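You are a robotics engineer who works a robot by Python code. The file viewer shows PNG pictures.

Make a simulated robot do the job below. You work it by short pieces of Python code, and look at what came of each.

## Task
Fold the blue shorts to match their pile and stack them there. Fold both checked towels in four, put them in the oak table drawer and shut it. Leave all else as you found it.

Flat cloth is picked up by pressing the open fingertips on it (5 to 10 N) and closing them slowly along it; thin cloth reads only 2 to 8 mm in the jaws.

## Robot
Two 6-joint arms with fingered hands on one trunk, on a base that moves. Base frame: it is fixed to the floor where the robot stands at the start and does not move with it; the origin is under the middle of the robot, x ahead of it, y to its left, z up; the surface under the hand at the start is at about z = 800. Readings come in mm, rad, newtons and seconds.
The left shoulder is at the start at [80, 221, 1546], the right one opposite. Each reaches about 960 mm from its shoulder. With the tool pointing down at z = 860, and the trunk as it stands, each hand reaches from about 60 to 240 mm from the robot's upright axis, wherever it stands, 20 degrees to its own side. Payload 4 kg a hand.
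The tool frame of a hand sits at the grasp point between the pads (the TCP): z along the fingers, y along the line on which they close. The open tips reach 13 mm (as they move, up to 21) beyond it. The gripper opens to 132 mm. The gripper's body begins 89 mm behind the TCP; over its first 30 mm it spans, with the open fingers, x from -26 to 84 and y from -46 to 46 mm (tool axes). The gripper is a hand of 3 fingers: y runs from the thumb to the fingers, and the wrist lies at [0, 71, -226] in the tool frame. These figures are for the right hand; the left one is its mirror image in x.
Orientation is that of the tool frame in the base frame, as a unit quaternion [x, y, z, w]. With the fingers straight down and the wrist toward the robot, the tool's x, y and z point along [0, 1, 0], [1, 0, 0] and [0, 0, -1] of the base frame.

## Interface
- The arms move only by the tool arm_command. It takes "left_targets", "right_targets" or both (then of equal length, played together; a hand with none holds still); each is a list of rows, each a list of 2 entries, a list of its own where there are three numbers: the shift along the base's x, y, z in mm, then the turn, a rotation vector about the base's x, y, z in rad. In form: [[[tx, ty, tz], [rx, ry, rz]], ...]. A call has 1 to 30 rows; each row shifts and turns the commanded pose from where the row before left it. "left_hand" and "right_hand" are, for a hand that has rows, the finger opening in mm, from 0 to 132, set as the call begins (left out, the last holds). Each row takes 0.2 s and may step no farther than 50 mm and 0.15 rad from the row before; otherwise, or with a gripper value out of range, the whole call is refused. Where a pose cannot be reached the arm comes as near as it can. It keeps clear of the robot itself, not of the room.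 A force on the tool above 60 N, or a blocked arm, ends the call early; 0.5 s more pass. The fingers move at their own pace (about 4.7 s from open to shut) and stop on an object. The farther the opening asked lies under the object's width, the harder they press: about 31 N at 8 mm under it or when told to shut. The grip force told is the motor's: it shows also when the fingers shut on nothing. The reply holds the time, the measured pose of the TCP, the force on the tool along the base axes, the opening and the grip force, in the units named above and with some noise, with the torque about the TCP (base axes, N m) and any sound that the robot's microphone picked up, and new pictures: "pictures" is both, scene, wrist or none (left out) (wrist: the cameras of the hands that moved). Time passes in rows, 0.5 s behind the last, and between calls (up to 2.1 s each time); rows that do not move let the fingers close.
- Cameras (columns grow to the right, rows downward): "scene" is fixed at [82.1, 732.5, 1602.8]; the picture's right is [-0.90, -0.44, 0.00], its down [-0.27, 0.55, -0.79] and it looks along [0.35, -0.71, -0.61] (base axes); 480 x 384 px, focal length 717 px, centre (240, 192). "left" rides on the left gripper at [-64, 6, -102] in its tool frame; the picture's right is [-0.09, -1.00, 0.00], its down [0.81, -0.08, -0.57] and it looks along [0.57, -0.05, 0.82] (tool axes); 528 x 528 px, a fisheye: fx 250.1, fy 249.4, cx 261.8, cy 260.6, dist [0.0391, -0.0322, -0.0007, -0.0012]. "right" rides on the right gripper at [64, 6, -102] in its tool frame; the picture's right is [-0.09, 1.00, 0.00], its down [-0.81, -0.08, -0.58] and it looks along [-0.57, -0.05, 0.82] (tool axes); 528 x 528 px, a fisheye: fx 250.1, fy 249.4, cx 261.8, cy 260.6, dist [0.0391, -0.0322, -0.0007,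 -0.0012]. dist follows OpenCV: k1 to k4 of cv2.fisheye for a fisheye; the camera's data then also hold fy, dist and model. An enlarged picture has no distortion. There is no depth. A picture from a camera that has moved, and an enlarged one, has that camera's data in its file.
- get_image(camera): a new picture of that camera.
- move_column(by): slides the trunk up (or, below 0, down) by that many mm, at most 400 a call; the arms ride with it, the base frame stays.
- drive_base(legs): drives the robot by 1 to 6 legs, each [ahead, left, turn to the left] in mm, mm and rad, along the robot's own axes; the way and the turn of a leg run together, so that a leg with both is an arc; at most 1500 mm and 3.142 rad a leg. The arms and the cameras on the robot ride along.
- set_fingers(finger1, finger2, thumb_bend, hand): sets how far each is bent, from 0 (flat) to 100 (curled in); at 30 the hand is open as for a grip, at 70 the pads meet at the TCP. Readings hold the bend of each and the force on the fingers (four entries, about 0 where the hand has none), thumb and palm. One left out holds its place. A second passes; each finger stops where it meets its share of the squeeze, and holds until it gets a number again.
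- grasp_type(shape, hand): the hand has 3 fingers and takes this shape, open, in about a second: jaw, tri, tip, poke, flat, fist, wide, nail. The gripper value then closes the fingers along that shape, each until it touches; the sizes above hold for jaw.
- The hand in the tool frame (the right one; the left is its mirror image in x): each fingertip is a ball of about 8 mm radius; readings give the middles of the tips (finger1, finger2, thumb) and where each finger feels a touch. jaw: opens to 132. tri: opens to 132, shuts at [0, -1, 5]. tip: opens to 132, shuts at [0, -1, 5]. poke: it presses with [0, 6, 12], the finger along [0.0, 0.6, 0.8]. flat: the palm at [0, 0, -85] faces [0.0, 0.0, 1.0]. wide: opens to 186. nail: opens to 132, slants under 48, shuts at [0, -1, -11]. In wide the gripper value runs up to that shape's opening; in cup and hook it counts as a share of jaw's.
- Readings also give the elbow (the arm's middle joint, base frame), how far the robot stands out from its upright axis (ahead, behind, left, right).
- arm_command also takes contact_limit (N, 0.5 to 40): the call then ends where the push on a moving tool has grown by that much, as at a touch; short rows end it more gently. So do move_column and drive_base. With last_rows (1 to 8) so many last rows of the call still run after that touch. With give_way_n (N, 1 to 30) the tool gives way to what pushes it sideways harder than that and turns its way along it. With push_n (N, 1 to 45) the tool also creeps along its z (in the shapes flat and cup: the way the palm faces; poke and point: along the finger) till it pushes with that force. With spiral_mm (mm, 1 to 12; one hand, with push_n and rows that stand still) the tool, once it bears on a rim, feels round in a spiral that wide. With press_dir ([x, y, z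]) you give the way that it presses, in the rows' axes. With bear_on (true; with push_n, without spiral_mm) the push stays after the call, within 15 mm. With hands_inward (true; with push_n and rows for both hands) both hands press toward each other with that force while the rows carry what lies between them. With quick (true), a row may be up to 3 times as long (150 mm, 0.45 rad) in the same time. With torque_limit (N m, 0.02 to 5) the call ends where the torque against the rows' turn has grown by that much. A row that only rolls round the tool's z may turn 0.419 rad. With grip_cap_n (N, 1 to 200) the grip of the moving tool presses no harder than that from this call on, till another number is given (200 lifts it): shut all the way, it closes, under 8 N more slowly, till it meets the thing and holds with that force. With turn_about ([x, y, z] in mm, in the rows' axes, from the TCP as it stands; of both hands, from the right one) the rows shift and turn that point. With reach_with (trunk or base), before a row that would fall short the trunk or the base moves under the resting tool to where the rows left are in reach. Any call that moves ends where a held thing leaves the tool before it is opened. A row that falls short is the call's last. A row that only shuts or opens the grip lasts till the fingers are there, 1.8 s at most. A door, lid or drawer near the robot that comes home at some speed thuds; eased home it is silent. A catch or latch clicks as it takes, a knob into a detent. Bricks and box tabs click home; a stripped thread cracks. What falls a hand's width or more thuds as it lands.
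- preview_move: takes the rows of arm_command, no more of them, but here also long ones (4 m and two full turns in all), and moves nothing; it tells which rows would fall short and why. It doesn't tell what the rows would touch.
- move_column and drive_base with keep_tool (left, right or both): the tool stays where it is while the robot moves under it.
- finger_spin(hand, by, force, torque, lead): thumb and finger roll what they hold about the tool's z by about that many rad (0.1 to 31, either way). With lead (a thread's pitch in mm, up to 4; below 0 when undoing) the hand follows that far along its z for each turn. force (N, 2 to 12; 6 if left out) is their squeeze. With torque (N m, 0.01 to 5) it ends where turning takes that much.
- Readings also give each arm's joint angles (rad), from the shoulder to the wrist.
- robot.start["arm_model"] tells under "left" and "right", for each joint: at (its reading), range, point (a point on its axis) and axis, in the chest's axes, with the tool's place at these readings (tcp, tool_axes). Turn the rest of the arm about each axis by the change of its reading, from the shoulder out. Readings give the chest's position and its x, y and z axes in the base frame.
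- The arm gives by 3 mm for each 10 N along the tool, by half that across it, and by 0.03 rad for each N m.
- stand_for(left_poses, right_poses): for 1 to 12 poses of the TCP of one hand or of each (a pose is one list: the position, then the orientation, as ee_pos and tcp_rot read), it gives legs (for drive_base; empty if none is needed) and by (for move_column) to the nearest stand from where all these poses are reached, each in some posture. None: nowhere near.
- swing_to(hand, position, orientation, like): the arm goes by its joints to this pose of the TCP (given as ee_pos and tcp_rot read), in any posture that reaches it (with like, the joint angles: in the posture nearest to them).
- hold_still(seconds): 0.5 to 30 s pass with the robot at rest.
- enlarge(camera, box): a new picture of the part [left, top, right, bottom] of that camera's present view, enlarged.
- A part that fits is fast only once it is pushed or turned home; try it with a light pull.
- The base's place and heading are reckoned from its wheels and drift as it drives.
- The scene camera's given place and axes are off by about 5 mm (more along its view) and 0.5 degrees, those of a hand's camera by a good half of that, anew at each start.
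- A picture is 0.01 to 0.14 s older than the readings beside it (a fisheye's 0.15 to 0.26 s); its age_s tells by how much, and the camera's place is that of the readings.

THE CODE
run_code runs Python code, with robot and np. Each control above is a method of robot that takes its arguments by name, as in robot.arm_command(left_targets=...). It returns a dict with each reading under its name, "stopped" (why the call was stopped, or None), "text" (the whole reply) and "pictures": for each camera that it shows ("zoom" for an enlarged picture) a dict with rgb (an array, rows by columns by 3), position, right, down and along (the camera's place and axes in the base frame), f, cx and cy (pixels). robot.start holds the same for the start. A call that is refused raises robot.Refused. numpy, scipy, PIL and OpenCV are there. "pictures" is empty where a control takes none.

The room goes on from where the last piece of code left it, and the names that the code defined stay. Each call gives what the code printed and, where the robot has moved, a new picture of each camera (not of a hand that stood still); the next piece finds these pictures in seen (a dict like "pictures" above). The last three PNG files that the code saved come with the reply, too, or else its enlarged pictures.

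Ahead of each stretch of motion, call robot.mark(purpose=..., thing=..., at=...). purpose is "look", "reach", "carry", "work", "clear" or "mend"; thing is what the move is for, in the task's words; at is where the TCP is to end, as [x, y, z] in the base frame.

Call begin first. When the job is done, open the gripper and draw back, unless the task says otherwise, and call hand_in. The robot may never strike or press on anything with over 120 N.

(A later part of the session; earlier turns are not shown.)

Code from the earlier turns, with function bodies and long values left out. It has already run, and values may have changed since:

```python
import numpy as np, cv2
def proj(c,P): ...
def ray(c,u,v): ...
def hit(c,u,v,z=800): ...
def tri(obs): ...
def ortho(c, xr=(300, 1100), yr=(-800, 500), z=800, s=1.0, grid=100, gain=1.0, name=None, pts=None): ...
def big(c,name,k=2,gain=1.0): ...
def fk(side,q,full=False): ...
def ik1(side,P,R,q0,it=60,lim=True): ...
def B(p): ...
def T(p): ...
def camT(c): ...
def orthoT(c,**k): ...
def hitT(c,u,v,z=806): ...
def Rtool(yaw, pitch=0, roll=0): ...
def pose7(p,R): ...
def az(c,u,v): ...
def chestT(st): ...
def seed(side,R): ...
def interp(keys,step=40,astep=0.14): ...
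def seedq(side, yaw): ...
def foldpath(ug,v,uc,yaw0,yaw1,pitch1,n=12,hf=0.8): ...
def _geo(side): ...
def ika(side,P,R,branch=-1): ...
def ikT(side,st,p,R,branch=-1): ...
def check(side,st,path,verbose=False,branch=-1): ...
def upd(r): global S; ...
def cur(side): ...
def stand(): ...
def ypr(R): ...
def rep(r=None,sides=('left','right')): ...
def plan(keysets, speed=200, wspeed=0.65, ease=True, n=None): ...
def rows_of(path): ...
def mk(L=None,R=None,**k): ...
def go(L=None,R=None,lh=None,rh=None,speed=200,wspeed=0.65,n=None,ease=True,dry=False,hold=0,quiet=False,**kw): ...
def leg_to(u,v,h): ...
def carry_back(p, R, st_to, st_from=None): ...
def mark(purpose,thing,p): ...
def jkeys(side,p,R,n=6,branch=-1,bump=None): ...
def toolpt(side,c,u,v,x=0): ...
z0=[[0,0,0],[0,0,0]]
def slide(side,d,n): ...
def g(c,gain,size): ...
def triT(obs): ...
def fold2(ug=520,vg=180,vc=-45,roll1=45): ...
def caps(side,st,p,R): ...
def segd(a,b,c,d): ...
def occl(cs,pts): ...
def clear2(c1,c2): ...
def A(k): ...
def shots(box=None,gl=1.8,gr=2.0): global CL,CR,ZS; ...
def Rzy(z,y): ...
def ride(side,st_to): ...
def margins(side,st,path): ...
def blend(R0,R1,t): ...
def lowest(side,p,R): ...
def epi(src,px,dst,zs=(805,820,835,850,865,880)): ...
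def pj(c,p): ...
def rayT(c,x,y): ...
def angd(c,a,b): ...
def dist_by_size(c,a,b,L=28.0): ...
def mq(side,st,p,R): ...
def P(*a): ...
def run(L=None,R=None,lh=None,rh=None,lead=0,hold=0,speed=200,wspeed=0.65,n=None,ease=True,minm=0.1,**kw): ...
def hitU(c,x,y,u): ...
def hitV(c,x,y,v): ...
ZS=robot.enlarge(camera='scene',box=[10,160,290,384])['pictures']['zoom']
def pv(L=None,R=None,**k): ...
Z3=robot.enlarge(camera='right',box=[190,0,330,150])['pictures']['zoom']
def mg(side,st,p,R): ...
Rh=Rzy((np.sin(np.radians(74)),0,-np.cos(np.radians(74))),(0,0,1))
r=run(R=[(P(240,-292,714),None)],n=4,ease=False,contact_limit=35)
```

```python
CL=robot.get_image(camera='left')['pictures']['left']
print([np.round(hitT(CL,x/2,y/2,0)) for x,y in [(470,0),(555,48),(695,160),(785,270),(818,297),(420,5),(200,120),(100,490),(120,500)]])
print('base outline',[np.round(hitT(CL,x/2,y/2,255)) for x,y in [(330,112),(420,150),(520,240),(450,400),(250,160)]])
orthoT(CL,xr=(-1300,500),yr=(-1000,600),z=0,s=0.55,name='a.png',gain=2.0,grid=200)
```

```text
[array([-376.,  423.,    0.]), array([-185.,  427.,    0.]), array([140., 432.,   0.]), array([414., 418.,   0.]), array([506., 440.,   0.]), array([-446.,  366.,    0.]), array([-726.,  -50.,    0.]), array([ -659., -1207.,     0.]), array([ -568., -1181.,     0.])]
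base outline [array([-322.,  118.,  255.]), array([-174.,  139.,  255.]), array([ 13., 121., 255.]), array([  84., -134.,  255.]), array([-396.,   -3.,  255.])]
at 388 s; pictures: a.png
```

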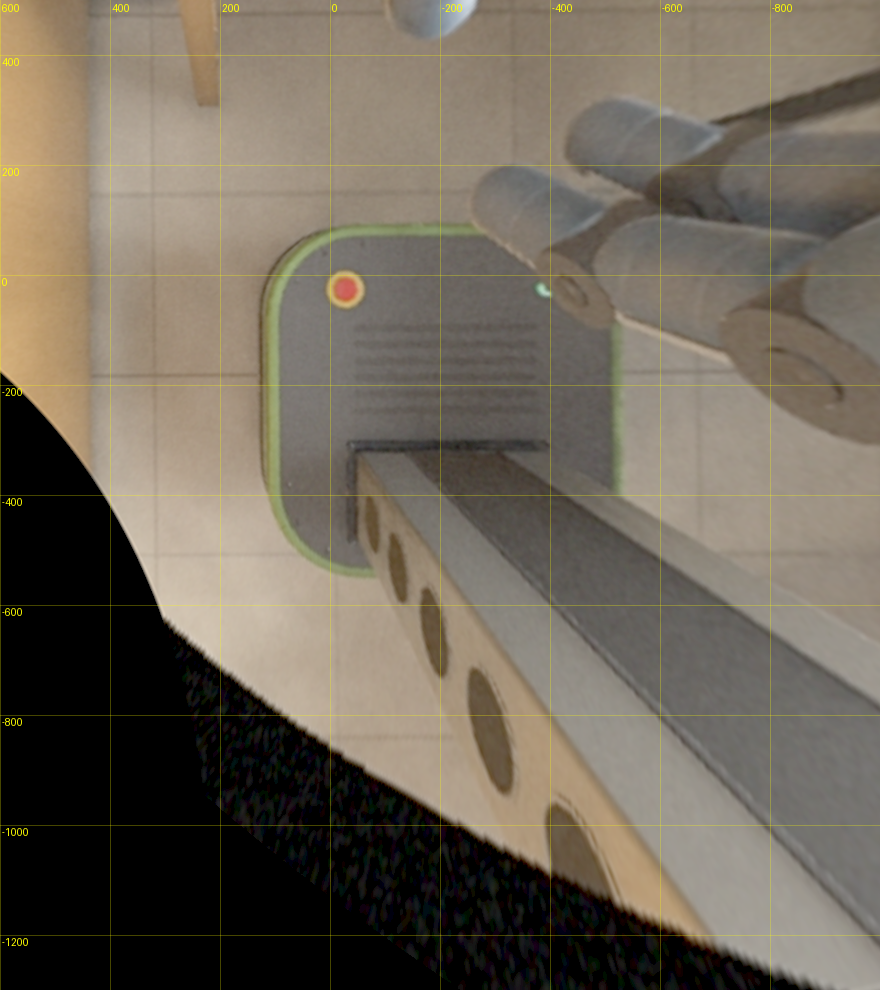

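```python
st=stand()
r=upd(robot.drive_base(legs=[leg_to(st[0]-270,st[1],st[2])],contact_limit=14)); rep(r,['right'])
shots(None,2.0,2.2)
```

```text
right [ -31.2 -289.7  714.1] [-0.6 74.   0.1] F [ 7.7 -3.6  1.5] gap 0.0 grip 30.7 ff [0.0, 0.0, 0.0, 0.1, 0.0, 0.1] q [-0.24 -0.35  1.15 -0.57 -0.26  0.77]
stand [-436.3 -103.7    0.8 1474.7] t 394.1
at 394 s; pictures: scene, right, left, a.png, b.png, c.png
```

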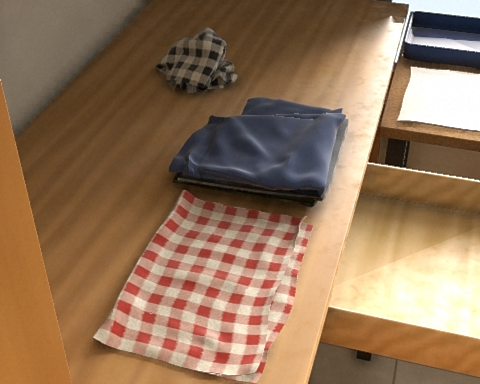

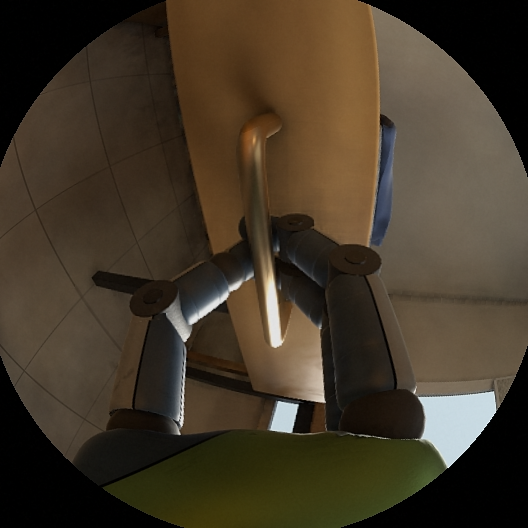

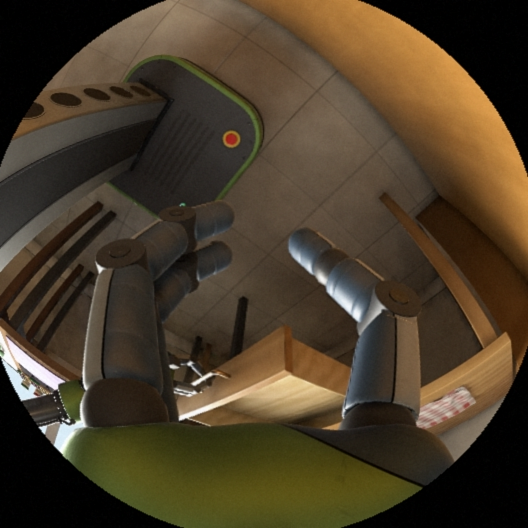

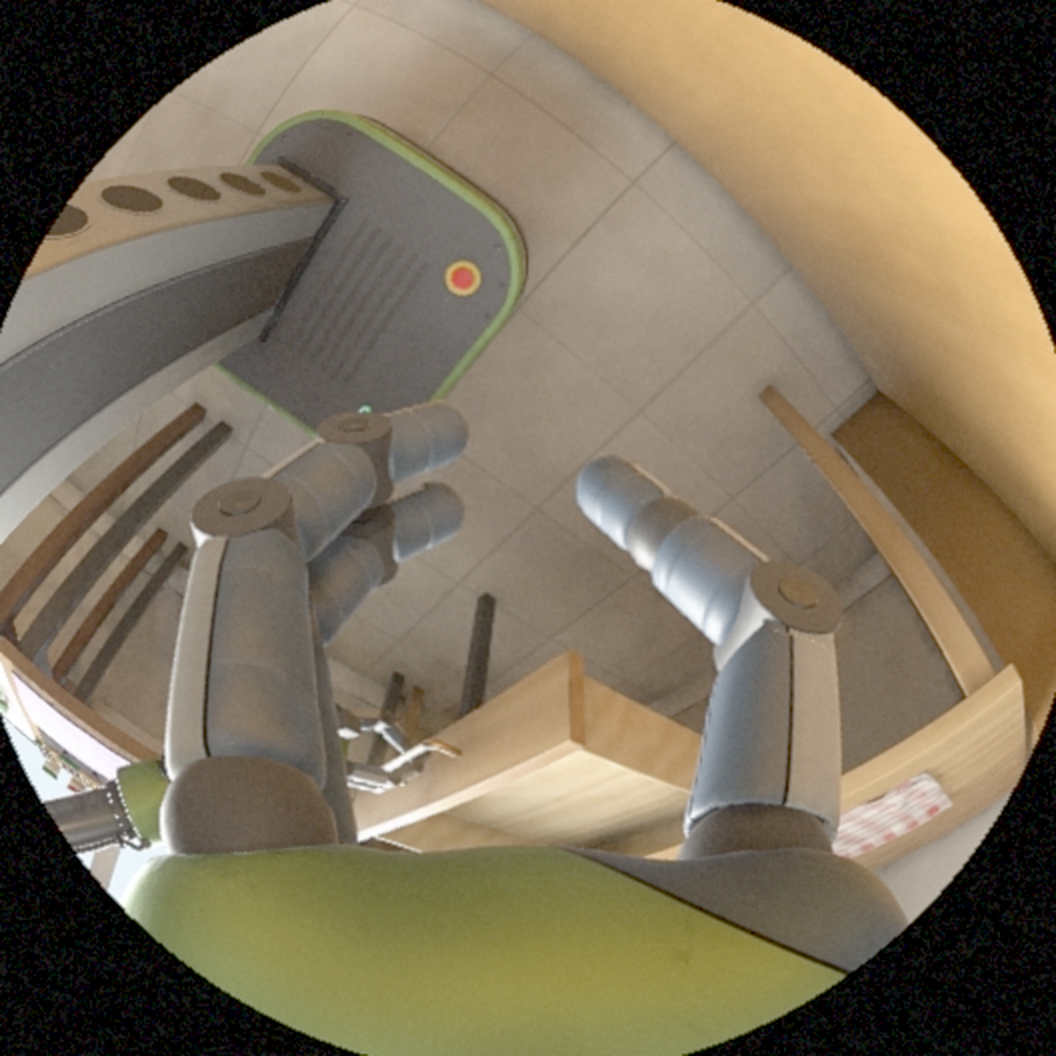

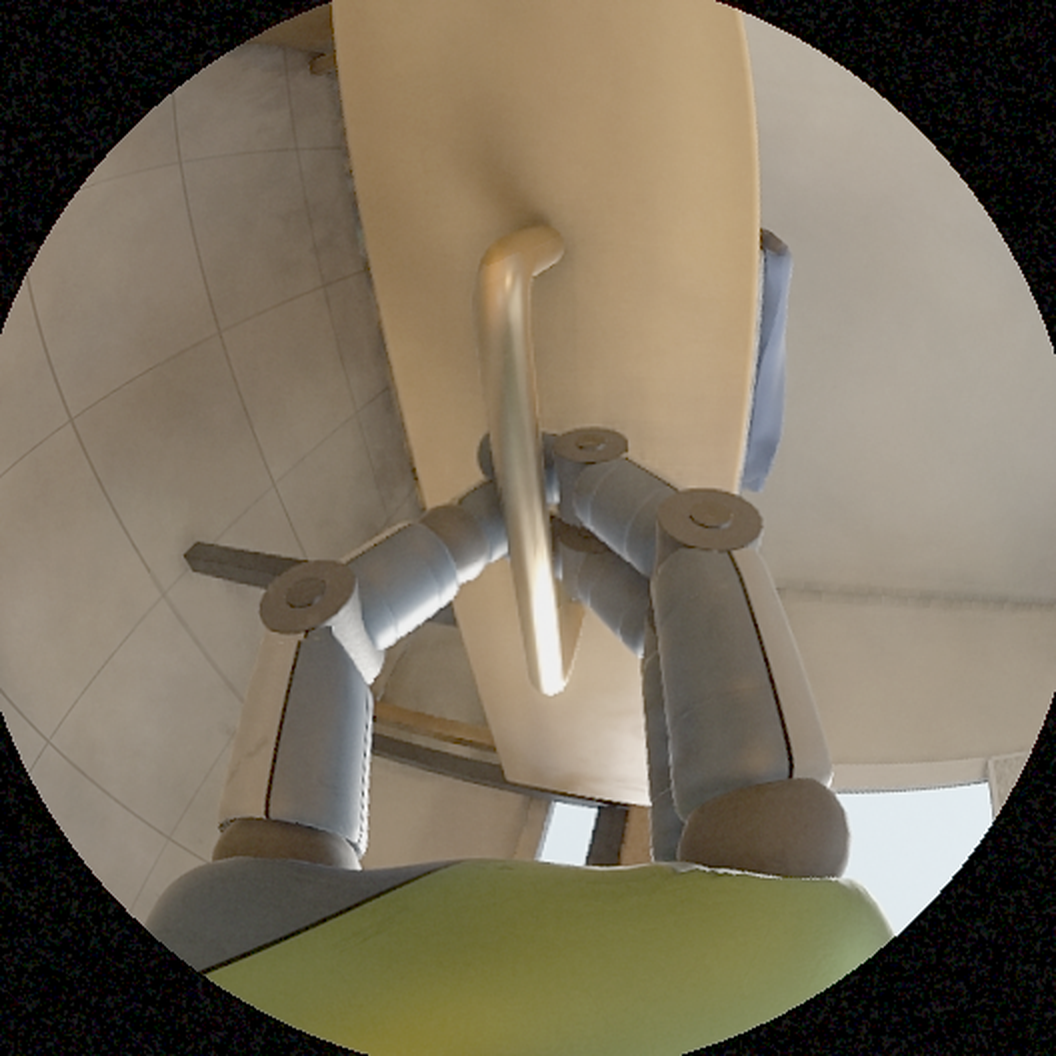

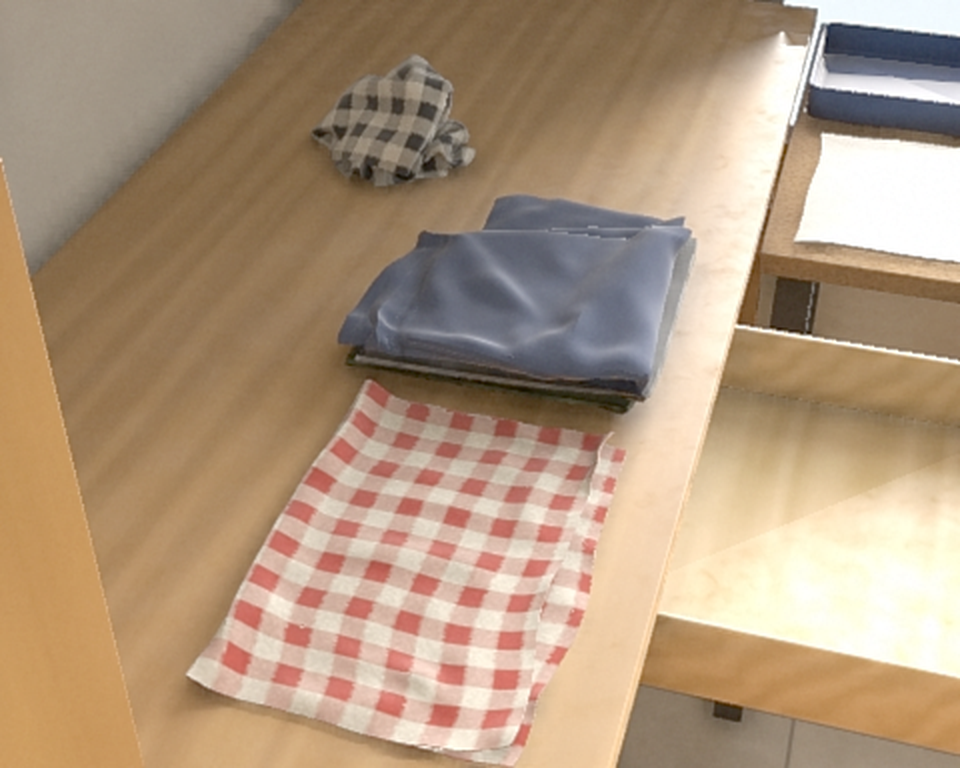

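```python
Zd=robot.enlarge(camera='scene',box=[290,140,480,384])['pictures']['zoom']; big(Zd,'a.png',2,1.2)
Zl=robot.enlarge(camera='left',box=[160,300,360,440])['pictures']['zoom']; big(Zl,'b.png',2,1.6)
for v in (-88,-95): print('left wall',v,[np.round(hitV(ZS,x,y,v)) for x,y in [(660,617),(958,672),(640,685),(958,755)]])
for v in (-505,-512): print('right wall',v,[np.round(hitV(ZS,x,y,v)) for x,y in [(735,328),(958,364),(720,386),(958,425)]])
```

```text
left wall -88 [array([293., -88., 763.]), array([ 66., -88., 773.]), array([304., -88., 679.]), array([ 48., -88., 682.])]
left wall -95 [array([294., -95., 756.]), array([ 65., -95., 766.]), array([304., -95., 671.]), array([ 47., -95., 674.])]
right wall -505 [array([ 298., -505.,  761.]), array([  79., -505.,  762.]), array([ 305., -505.,  685.]), array([  64., -505.,  689.])]
right wall -512 [array([ 298., -512.,  756.]), array([  78., -512.,  757.]), array([ 306., -512.,  679.]), array([  63., -512.,  683.])]
at 394 s; pictures: a.png, b.png
```

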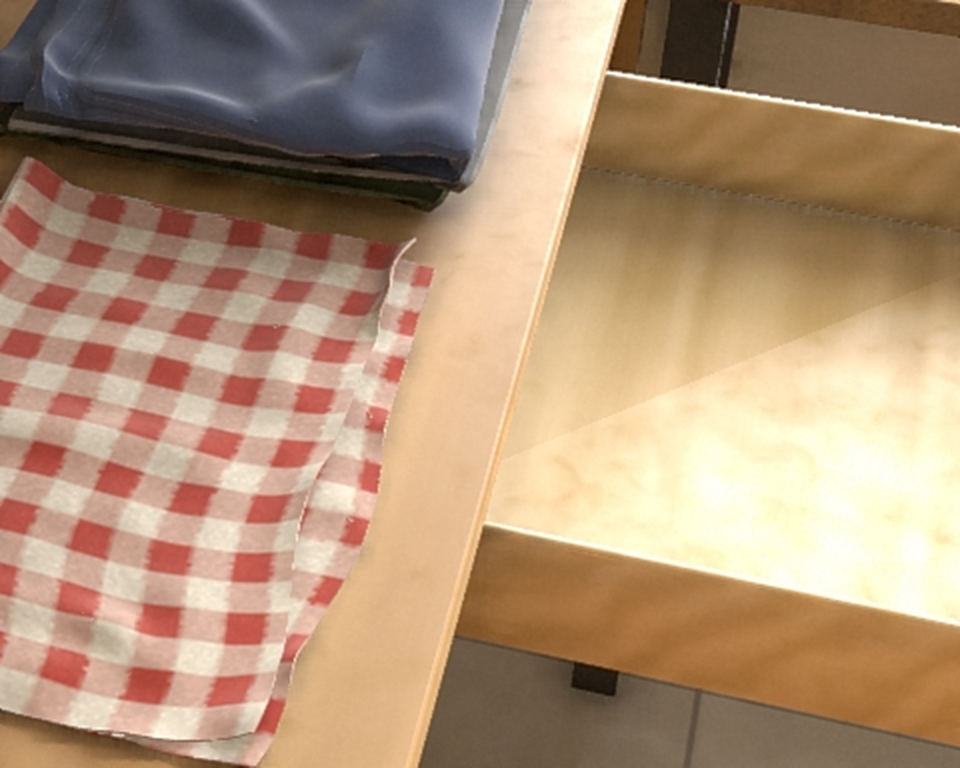

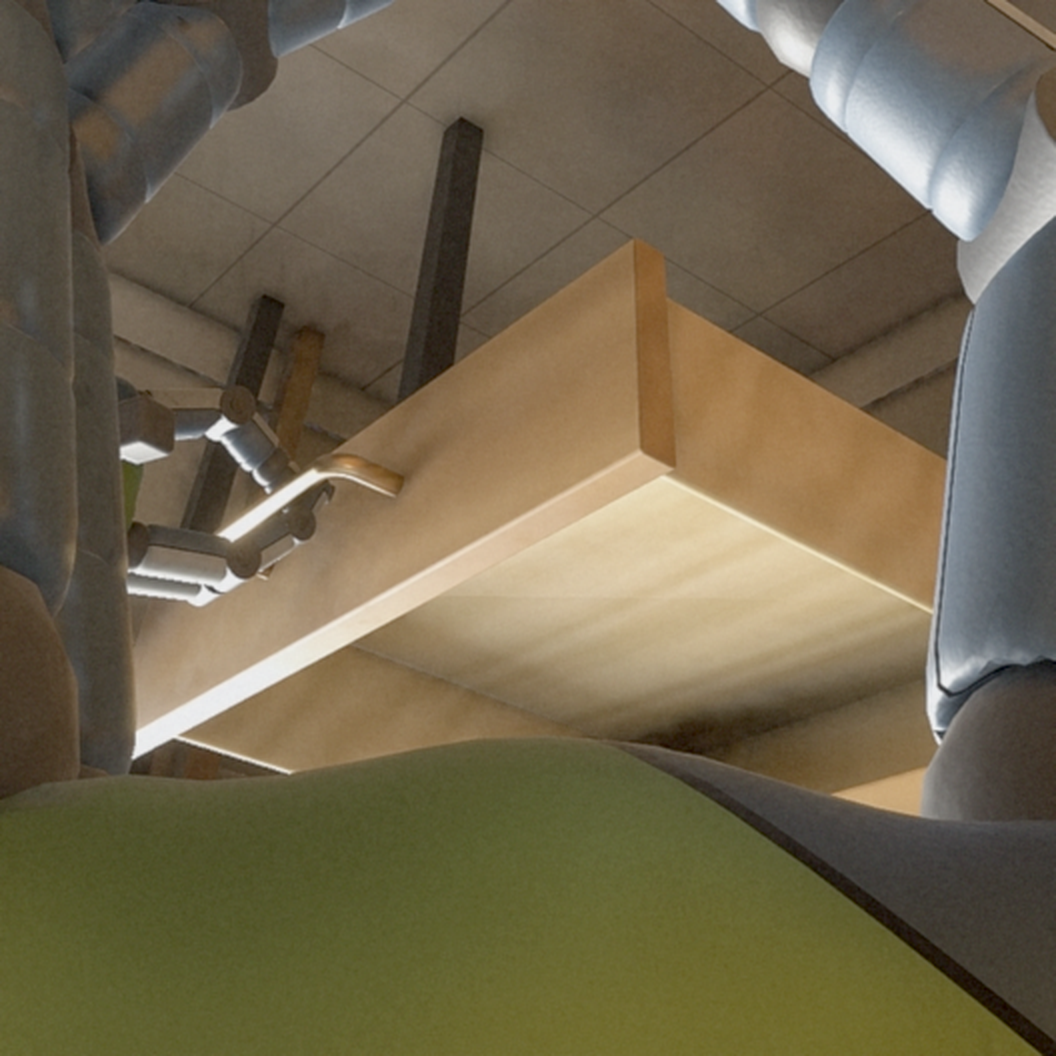

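```python
print('back wall',[np.round(hitT(Zl,x/2,y/2,680)) for x,y in [(690,765),(925,680)]],'floor/right wall',[np.round(hitT(Zl,x/2,y/2,680)) for x,y in [(355,648),(560,735)]])
print('front panel',[np.round(hitT(Zl,x/2,y/2,767)) for x,y in [(640,452),(675,470)]],'side top',[np.round(hitT(Zl,x/2,y/2,758)) for x,y in [(663,477),(930,610),(178,738),(290,772)]])
st=stand(); S3=(-22.,-100.,0.,1474.7)
pl,Rl=carry_back(P(583,-55,885),Rtool(90,0,0),S3); pr,Rr=carry_back(P(388,-55,885),Rtool(-92,0,0),S3); print(pl,pr)
Lk=[(P(-215,135,872),Rtool(-118,4,0)),(P(-150,125,885),Rtool(-65,14,0)),(P(-40,95,900),Rtool(0,20,0)),(P(85,25,900),Rtool(55,10,0)),(pl,Rl)]
Rk=[(P(-60,-290,724),Rh),(P(-66,-288,790),Rtool(-10,55,0)),(P(-55,-240,865),Rtool(-35,30,0)),(P(-38,-140,890),Rtool(-70,10,0)),(pr,Rr)]
pa=mk(L=Lk,R=Rk,wspeed=0.74,speed=220)
for s in pa: print(s,len(pa[s]),check(s,st,pa[s]))
print([round(clear2(caps('left',st,*a),caps('right',st,*b))) for a,b in zip(pa['left'],pa['right'])])
print(pv(L=Lk,R=Rk,wspeed=0.74,speed=220))
for S4 in [(-200.,-305.,0.,1474.7),(-140.,-305.,0.,1474.7)]:
  for v,z,ro in [(-200,860,0),(-435,703,0),(-450,712,-15)]:
    a=(P(255,v,z),Rtool(90,25,ro)); b=(P(60,v,z),Rtool(-90,0,ro))
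    print(S4[0],v,mq('left',S4,*a)[:3],mq('left',S4,*a)[3][0],mq('right',S4,*b)[:3],round(clear2(caps('left',S4,*a),caps('right',S4,*b))))
```

```text
back wall [array([ 443., -485.,  680.]), array([ 427., -252.,  680.])] floor/right wall [array([ 139., -504.,  680.]), array([ 336., -517.,  680.])]
front panel [array([-11., -68., 767.]), array([  7., -68., 767.])] side top [array([ 20., -86., 758.]), array([180., -83., 758.]), array([  31., -503.,  758.]), array([ 106., -499.,  758.])]
[168.00798883 -50.12986113 884.99146114] [-26.9751866  -52.89743559 884.99146114]
left 31 D 389..648 margin -0.14 (j5@20) jump 0.24 elz 1097 elu -604..-168 elv 82..210
right 31 D 454..643 margin 0.36 (j5@21) jump 0.23 elz 1097 elu -512..-321 elv -364..-304
[332, 332, 332, 329, 321, 317, 312, 304, 296, 290, 285, 284, 282, 267, 250, 233, 218, 203, 190, 177, 164, 151, 141, 129, 109, 93, 75, 62, 56, 60, 50]
['left hand would fall short: row 14, 15, 16, 17, 18, 19, 20, 21, 22, 23, 24, 25, 26, 27, 28, 29, 30 (row 14: joint 5 at its end (1 is at the shoulder); short by 14.0 mm and 0.14 rad; another posture of the arm reaches the last pose; with reach_with the robot looks for a place from which the rows are in reach)']
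-200.0 -200 (np.float64(0.74), 3, array([-0.15, -0.26,  1.83,  0.7 , -1.14,  1.4 ])) 499.0 (np.float64(0.58), 6, array([-0.95, -0.18,  1.82,  0.44, -1.08,  2.43])) 6
-200.0 -435 (np.float64(1.09), 1, array([-0.78,  0.23,  0.78,  0.78, -0.33,  1.53])) 692.0 (np.float64(0.76), 2, array([-0.12, -0.39,  1.5 ,  0.77, -1.15,  1.34])) 6
-200.0 -450 (np.float64(1.16), 1, array([-0.71,  0.19,  0.78,  1.6 , -0.41,  0.79])) 692.0 (np.float64(0.76), 2, array([-0.35, -0.39,  1.57,  0.47, -1.07,  1.72])) 6
-140.0 -200 (np.float64(0.62), 3, array([-0.2 , -0.41,  1.94,  0.7 , -1.08,  1.41])) 468.0 (np.float64(0.39), 6, array([-1.12, -0.26,  1.89,  0.33, -1.01,  2.61])) 6
-140.0 -435 (np.float64(0.97), 1, array([-0.9 ,  0.1 ,  0.97,  0.5 , -0.31,  1.89])) 670.0 (np.float64(0.63), 2, array([-0.17, -0.53,  1.58,  0.8 , -1.08,  1.33])) 6
-140.0 -450 (np.float64(1.04), 1, array([-0.83,  0.05,  0.97,  1.55, -0.31,  0.91])) 670.0 (np.float64(0.63), 2, array([-0.5 , -0.52,  1.64,  0.47, -0.96,  1.83])) 6
at 394 s; pictures: scene
```

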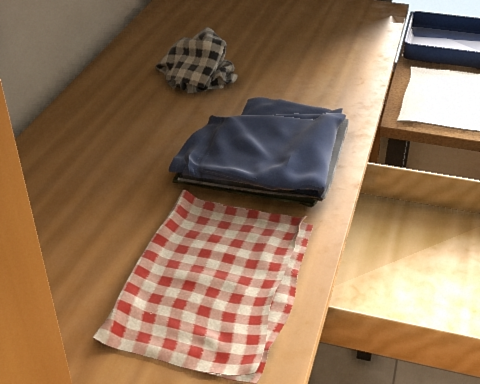

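```python
pl,Rl=carry_back(P(583,-55,880),Rtool(90,0,0),S3); pr,Rr=carry_back(P(388,-55,880),Rtool(-98,0,0),S3)
Lk=[(P(-215,135,868),Rtool(-116,8,0)),(P(-150,125,868),Rtool(-62,24,0)),(P(-40,95,868),Rtool(0,32,0)),(P(90,25,872),Rtool(56,16,0)),(pl,Rl)]
Rk=[(P(-60,-290,724),Rh),(P(-66,-288,790),Rtool(-10,55,0)),(P(-55,-240,862),Rtool(-38,30,0)),(P(-38,-140,884),Rtool(-74,10,0)),(pr,Rr)]
pa=mk(L=Lk,R=Rk,wspeed=0.745,speed=220,ease=False)
for s in pa: print(s,len(pa[s]),check(s,st,pa[s]))
print([round(clear2(caps('left',st,*a),caps('right',st,*b))) for a,b in zip(pa['left'],pa['right'])])
print([(int(k[0][0]),int(k[0][2])) for k in pa['right'][:14]])
print(pv(L=Lk,R=Rk,wspeed=0.745,speed=220,ease=False))
```

```text
left 30 D 389..651 margin 0.14 (j5@21) jump 0.29 elz 1097 elu -604..-168 elv 81..226
right 30 D 456..643 margin 0.40 (j5@20) jump 0.21 elz 1097 elu -512..-326 elv -364..-307
[332, 332, 331, 323, 315, 311, 306, 299, 290, 283, 277, 277, 276, 259, 242, 226, 211, 197, 184, 169, 155, 143, 134, 115, 97, 80, 63, 54, 56, 52]
[(-31, 714), (-41, 715), (-51, 717), (-57, 721), (-60, 725), (-62, 732), (-63, 742), (-64, 753), (-65, 764), (-65, 776), (-65, 787), (-65, 797), (-65, 808), (-63, 820)]
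['every row is in reach']
at 394 s; pictures: scene
```

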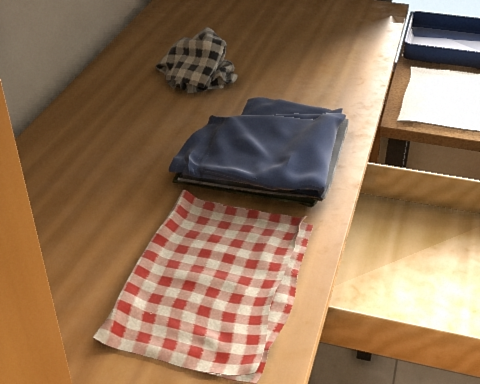

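```python
Lk=[(P(-195,150,868),Rtool(-116,8,-3)),(P(-105,145,868),Rtool(-62,24,0)),(P(-15,95,866),Rtool(0,33,0)),(P(95,22,872),Rtool(56,16,0)),(pl,Rl)]
pa=mk(L=Lk,R=Rk,wspeed=0.745,speed=220,ease=False)
for s in pa: print(s,len(pa[s]),check(s,st,pa[s]))
t=pv(L=Lk,R=Rk,wspeed=0.745,speed=220,ease=False); print(t); assert t==['every row is in reach']
mark('clear','oak table drawer',[-60,-290,724])
r=upd(robot.arm_command(right_targets=[z0]*3,right_hand=34))
mark('reach','red checked towel',[388,-55,880])
r=run(L=Lk,R=Rk,lh=44,rh=44,wspeed=0.745,speed=220,ease=False)
shots(None,2.0,2.2)
```

```text
left 30 D 389..651 margin 0.15 (j5@21) jump 0.17 elz 1097 elu -604..-168 elv 81..157
right 30 D 456..643 margin 0.40 (j5@20) jump 0.22 elz 1097 elu -512..-326 elv -364..-307
['every row is in reach']
plan left 29 D 389..650 margin 0.15 (j5@21) jump 0.17 elz 1097 elu -605..-168 elv 81..157
plan right 29 D 456..643 margin 0.40 (j5@20) jump 0.22 elz 1097 elu -512..-326 elv -363..-307
  | left joints allow a turn about the tool's z of: [1.571, -1.047]
  | right joints allow a turn about the tool's z of: [0.524, -1.222]
left [168.  -51.  879.6] [90.7 -0.  -0.1] F [ 0.1  0.3 -1.3] gap 42.5 grip 0.2 ff [0.0, 0.0, 0.0, 0.0, 0.0, 0.1] q [-0.2   0.43  1.13  0.69 -1.43  1.71]
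right [-27.2 -51.9 880.4] [-97.1  -0.   -0.1] F [-0.2 -0.7  0.8] gap 43.2 grip 0.2 ff [0.1, 0.2, 0.1, 0.0, 0.1, 0.0] q [-0.56 -0.03  1.73  0.55 -1.26  2.21]
stand [-436.2 -103.6    0.8 1474.7] t 403.6
at 404 s; pictures: scene, right, left, a.png, b.png, c.png
```

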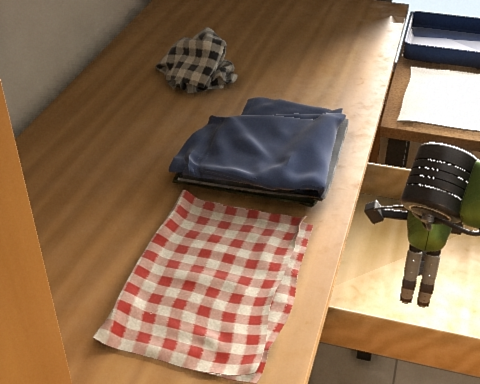

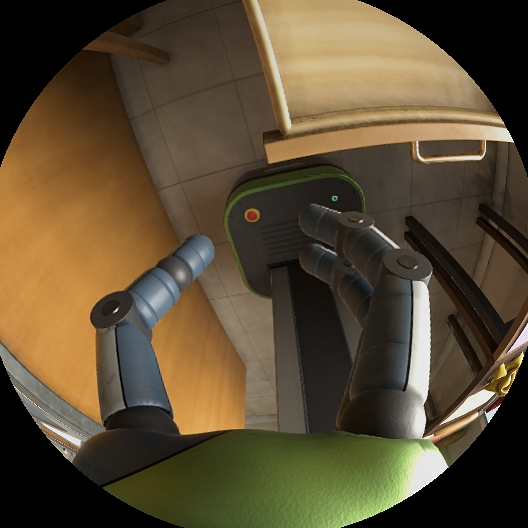

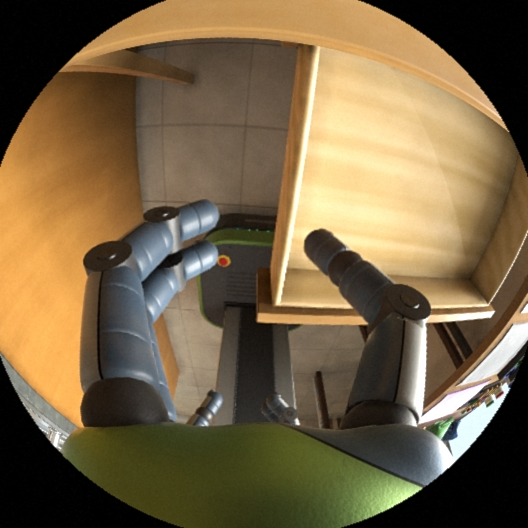

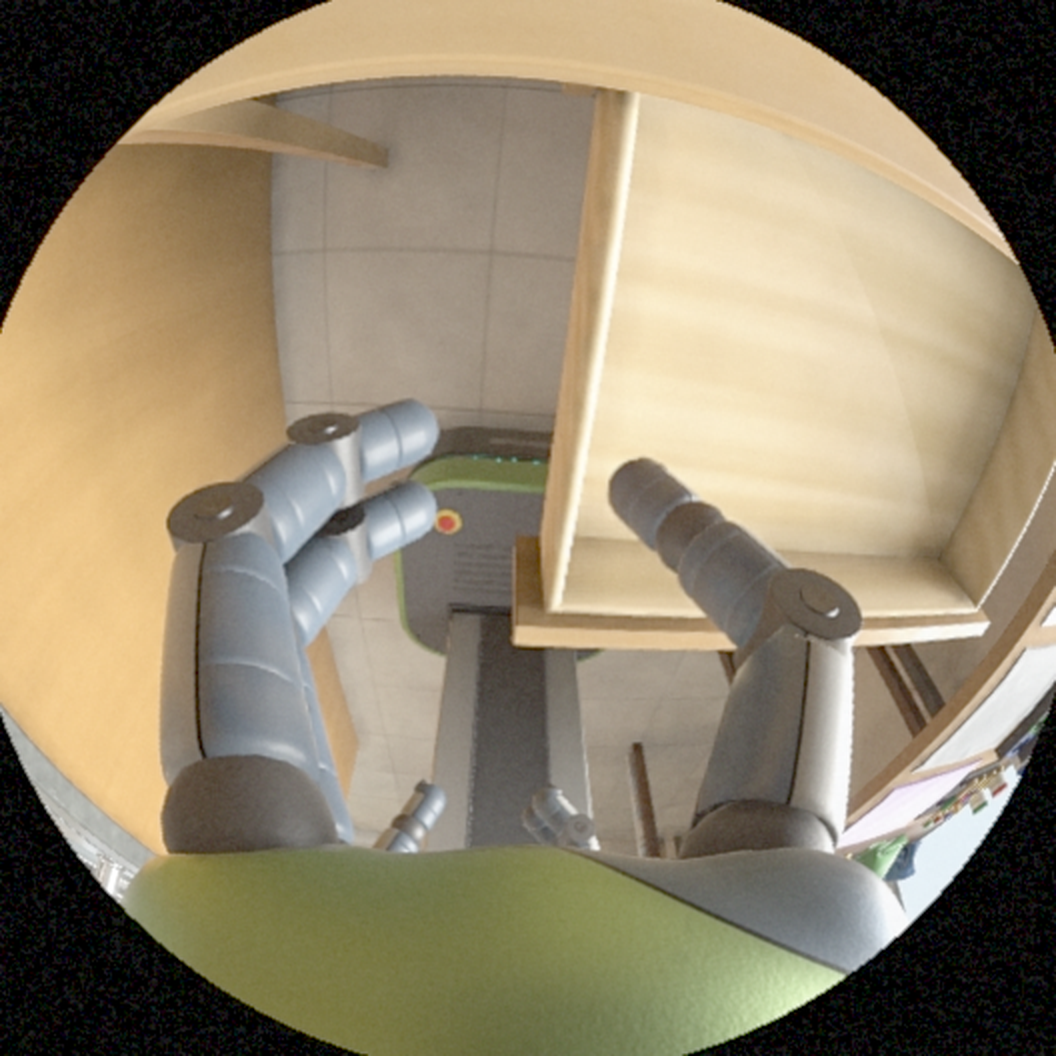

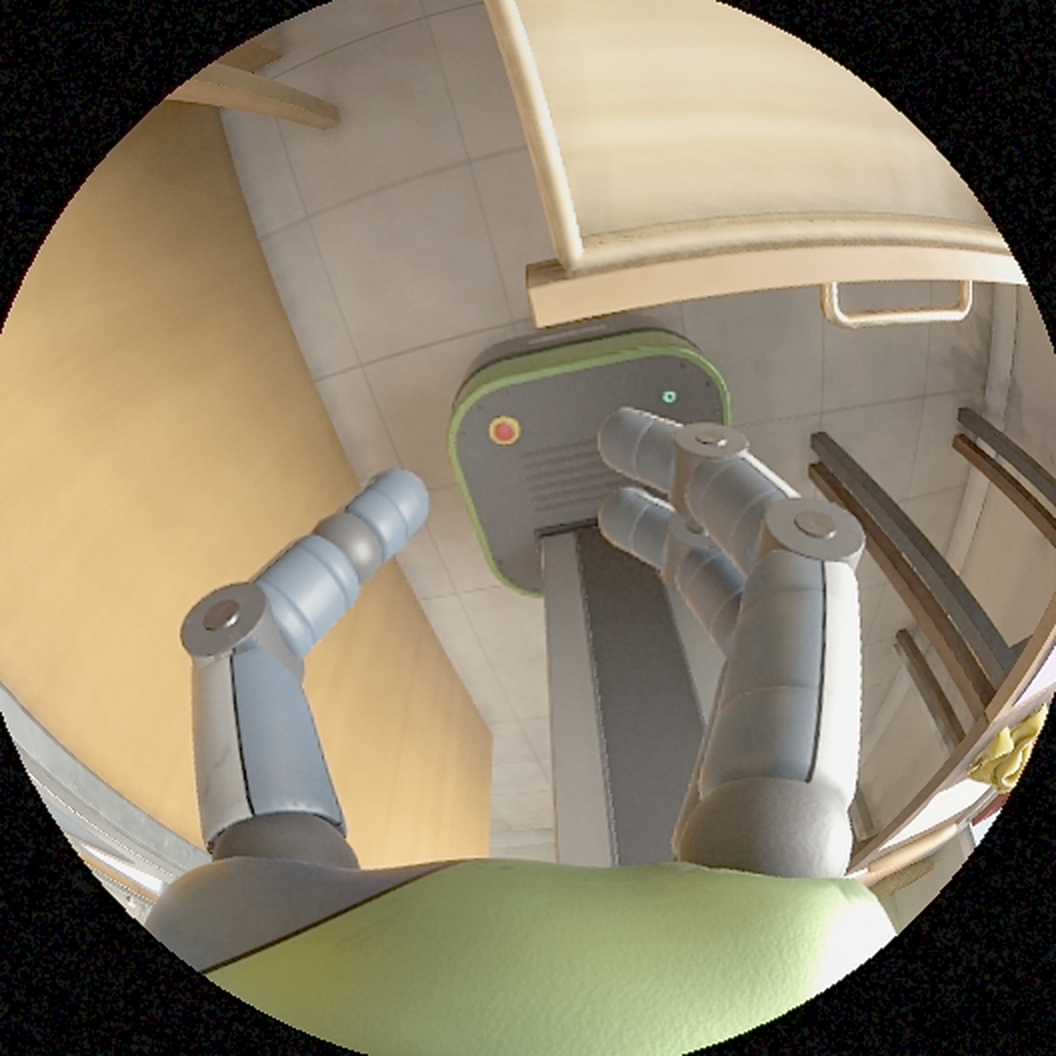

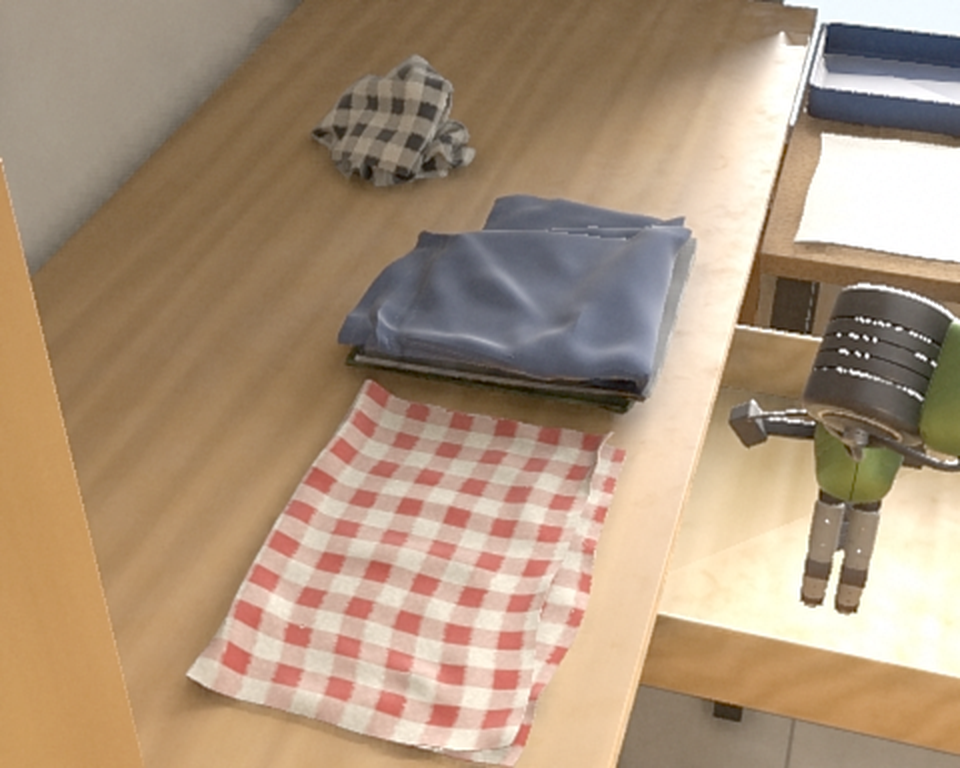

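```python
print('panel corner',*triT([(CL,515/2,645/2),(CR,536/2,326/2)]))
print('inner corner top',*triT([(CL,561/2,608/2),(CR,582/2,258/2)]))
print('panel corner bottom',*triT([(CL,516/2,537/2),(CR,526/2,265/2)]))
for z in (756,): print('top',[np.round(hitT(CL,x/2,y/2,z)) for x,y in [(561,608),(640,95),(975,607),(1050,470),(860,612)]])
for z in (676,684): print('floor',z,[np.round(hitT(CL,x/2,y/2,z)) for x,y in [(943,560),(1000,420),(1030,330),(575,538),(860,555)]],[np.round(hitT(CR,x/2,y/2,z)) for x,y in [(585,235),(800,213)]])
print('handle',[np.round(hitT(CR,x/2,y/2,715)) for x,y in [(838,320),(900,320),(965,317)]])
print('table edge',[np.round(hitT(CL,x/2,y/2,801)) for x,y in [(500,60),(700,85),(900,170)]])
print('col foot',*triT([(CL,450/2,607/2),(CR,537/2,533/2)]), stand())
print('col edge L',[np.round(hitV(CR,x,y,-103.6+125)) for x,y in [(541,540),(548,700),(553,850)]],[np.round(hitV(CL,x,y,-103.6+125)) for x,y in [(452,615),(442,700),(433,780)]])
```

```text
panel corner [-11.9 -61.6 772.3] [1.3 1.3]
inner corner top [ 11.4 -87.5 759.3] [2. 2.]
panel corner bottom [  4.6 -60.6 679.7] [0.4 0.4]
top [array([  8., -90., 756.]), array([292., -85., 756.]), array([  19., -488.,  756.]), array([ 170., -486.,  756.]), array([  15., -326.,  756.])]
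floor 676 [array([  13., -510.,  676.]), array([ 176., -489.,  676.]), array([ 271., -492.,  676.]), array([   6., -106.,  676.]), array([  11., -379.,  676.])] [array([ 15., -97., 676.]), array([  17., -237.,  676.])]
floor 684 [array([  19., -498.,  684.]), array([ 177., -477.,  684.]), array([ 270., -480.,  684.]), array([  11., -105.,  684.]), array([  17., -370.,  684.])] [array([ 16., -97., 684.]), array([  17., -232.,  684.])]
handle [array([ -46., -238.,  715.]), array([ -48., -289.,  715.]), array([ -46., -355.,  715.])]
table edge [array([287., -29., 801.]), array([290., -96., 801.]), array([ 289., -186.,  801.])]
col foot [-470.6   24.5  290.5] [3.2 3.2] (np.float64(-436.1858749359604), np.float64(-103.62978580673978), np.float64(0.8132403123548171), 1474.7)
col edge L [array([-509.,   21.,  260.]), array([-506.,   21.,  607.]), array([-501.,   21.,  811.])] [array([-473.,   21.,  311.]), array([-510.,   21.,  484.]), array([-528.,   21.,  631.])]
at 404 s; pictures: none, as the robot has not moved
```

```python
r=upd(robot.drive_base(legs=[leg_to(-30,-100,0)])); rep(r)
shots([70,160,350,384],2.0,2.2)
```

```text
left [574.6 -54.7 880.6] [90.   0.2 -0.1] F [-0.1  0.2 -1. ] gap 42.5 grip 0.1 ff [0.1, 0.1, 0.0, 0.0, 0.0, 0.0] q [-0.2   0.43  1.13  0.69 -1.43  1.71]
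right [379.1 -53.9 881. ] [-97.7   0.1  -0.1] F [-0.5 -0.9  0.6] gap 43.2 grip 0.1 ff [0.1, 0.1, 0.1, 0.1, 0.0, 0.1] q [-0.56 -0.03  1.73  0.54 -1.26  2.21]
stand [ -28.6  -97.9    0.2 1474.7] t 406.6
at 407 s; pictures: scene, right, left, a.png, b.png, c.png
```

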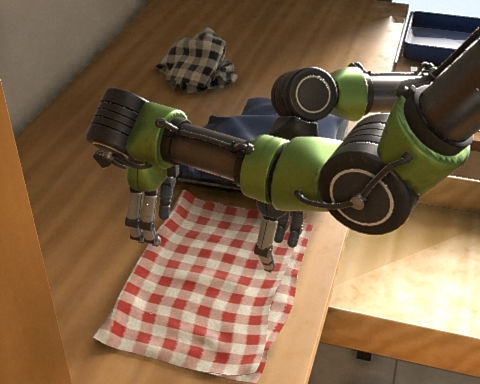

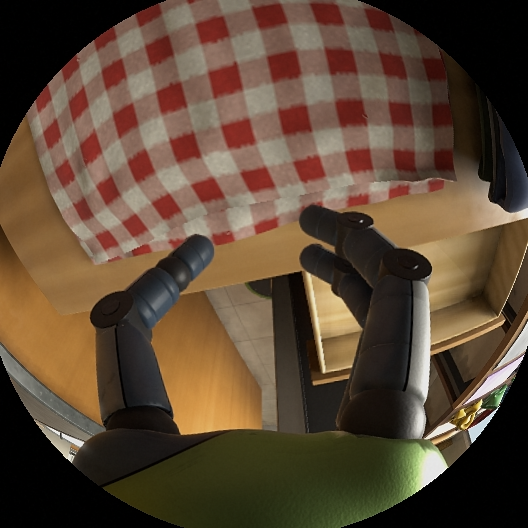

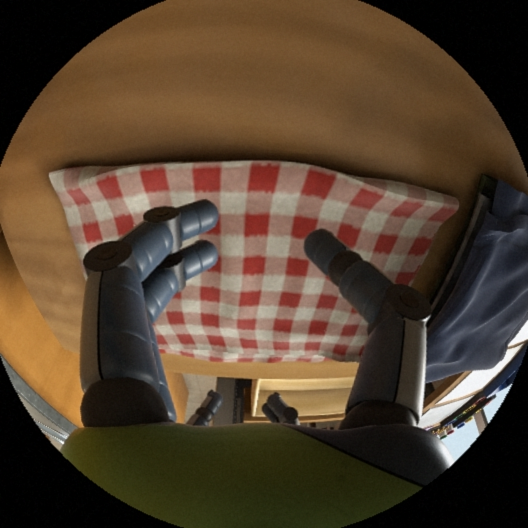

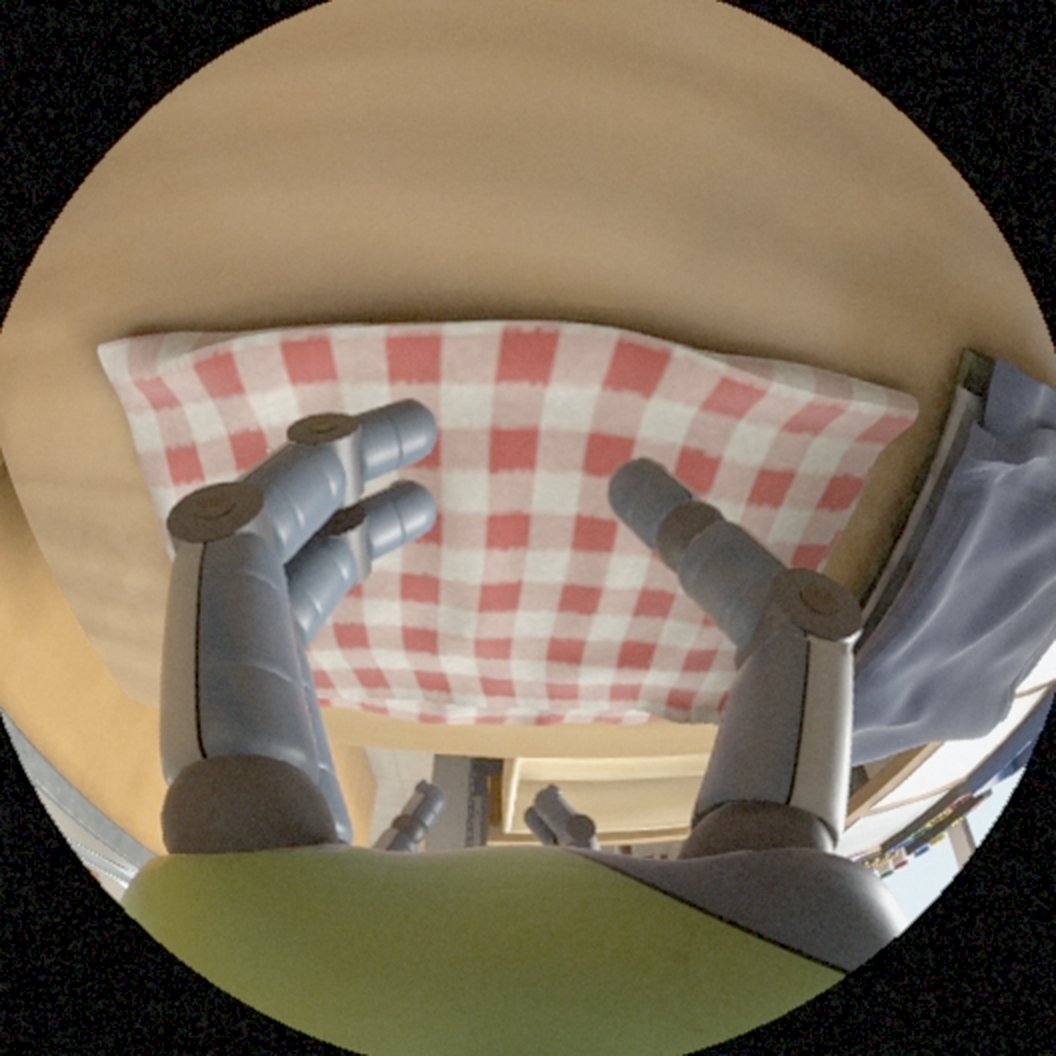

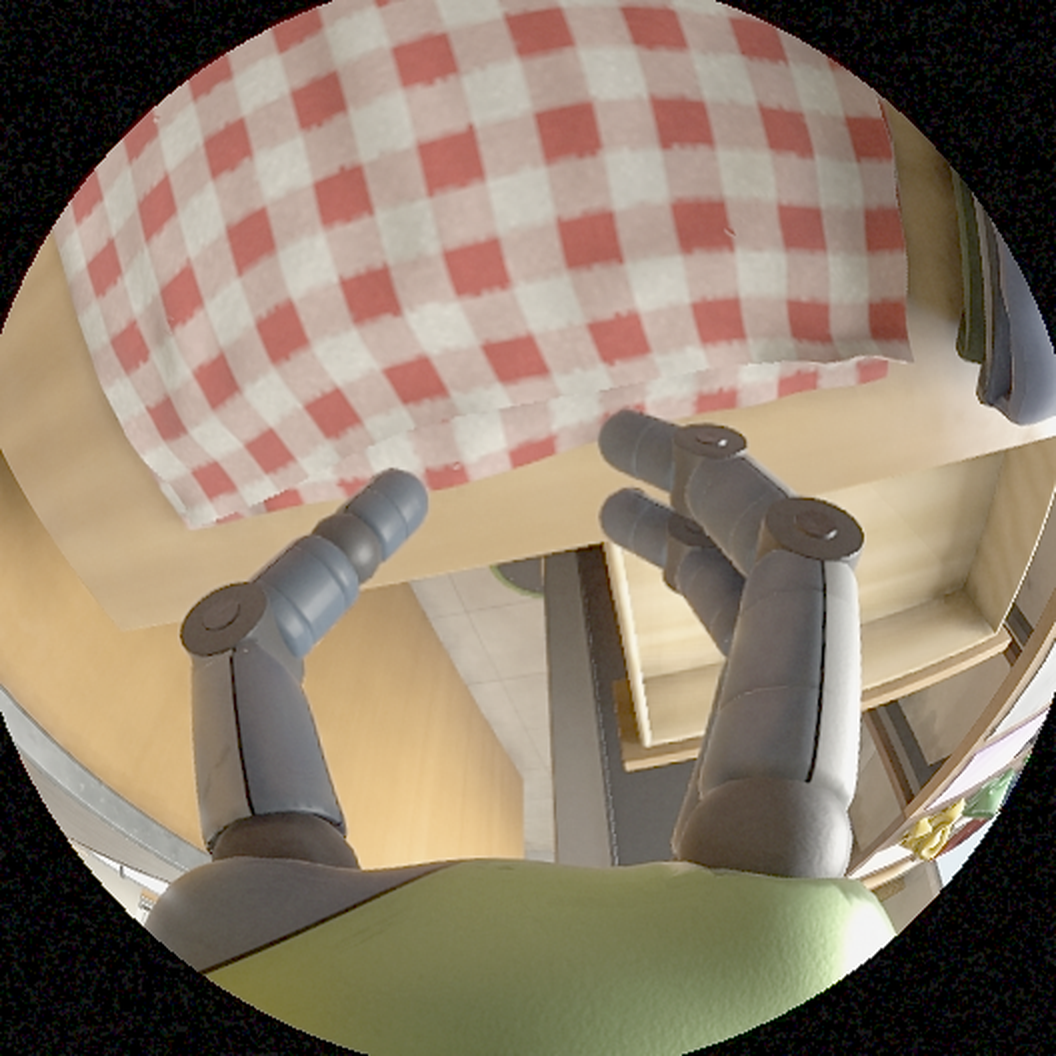

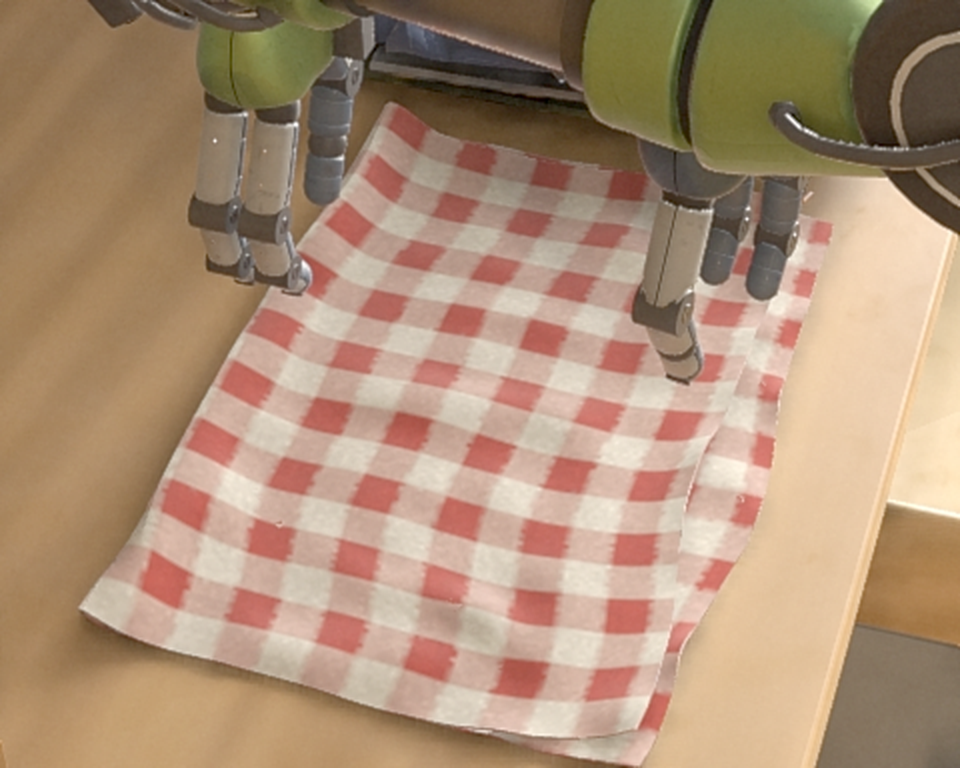

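```python
orthoT(CR,xr=(280,500),yr=(-280,170),z=805,s=2.3,name='a.png',gain=2.0,grid=25)
orthoT(CL,xr=(450,680),yr=(-280,170),z=810,s=2.3,name='b.png',gain=2.0,grid=25)
Z2=robot.enlarge(camera='right',box=[170,140,330,270])['pictures']['zoom']; big(Z2,'c.png',2,2.0)
print('table edge',[np.round(hitT(CR,x/2,y/2,801)) for x,y in [(125,630),(500,562),(900,475)]])
for a,b,n in [((528,355),None,'c7')]: pass
print('far red',triT([(CL,513/2,450/2),(ZS,378/2,360/2)]))
```

```text
table edge [array([290., 258., 801.]), array([297., -23., 801.]), array([ 303., -231.,  801.])]
far red (array([541.6, -57.9, 809.9]), array([9.9, 9.9]))
at 407 s; pictures: a.png, b.png, c.png
```

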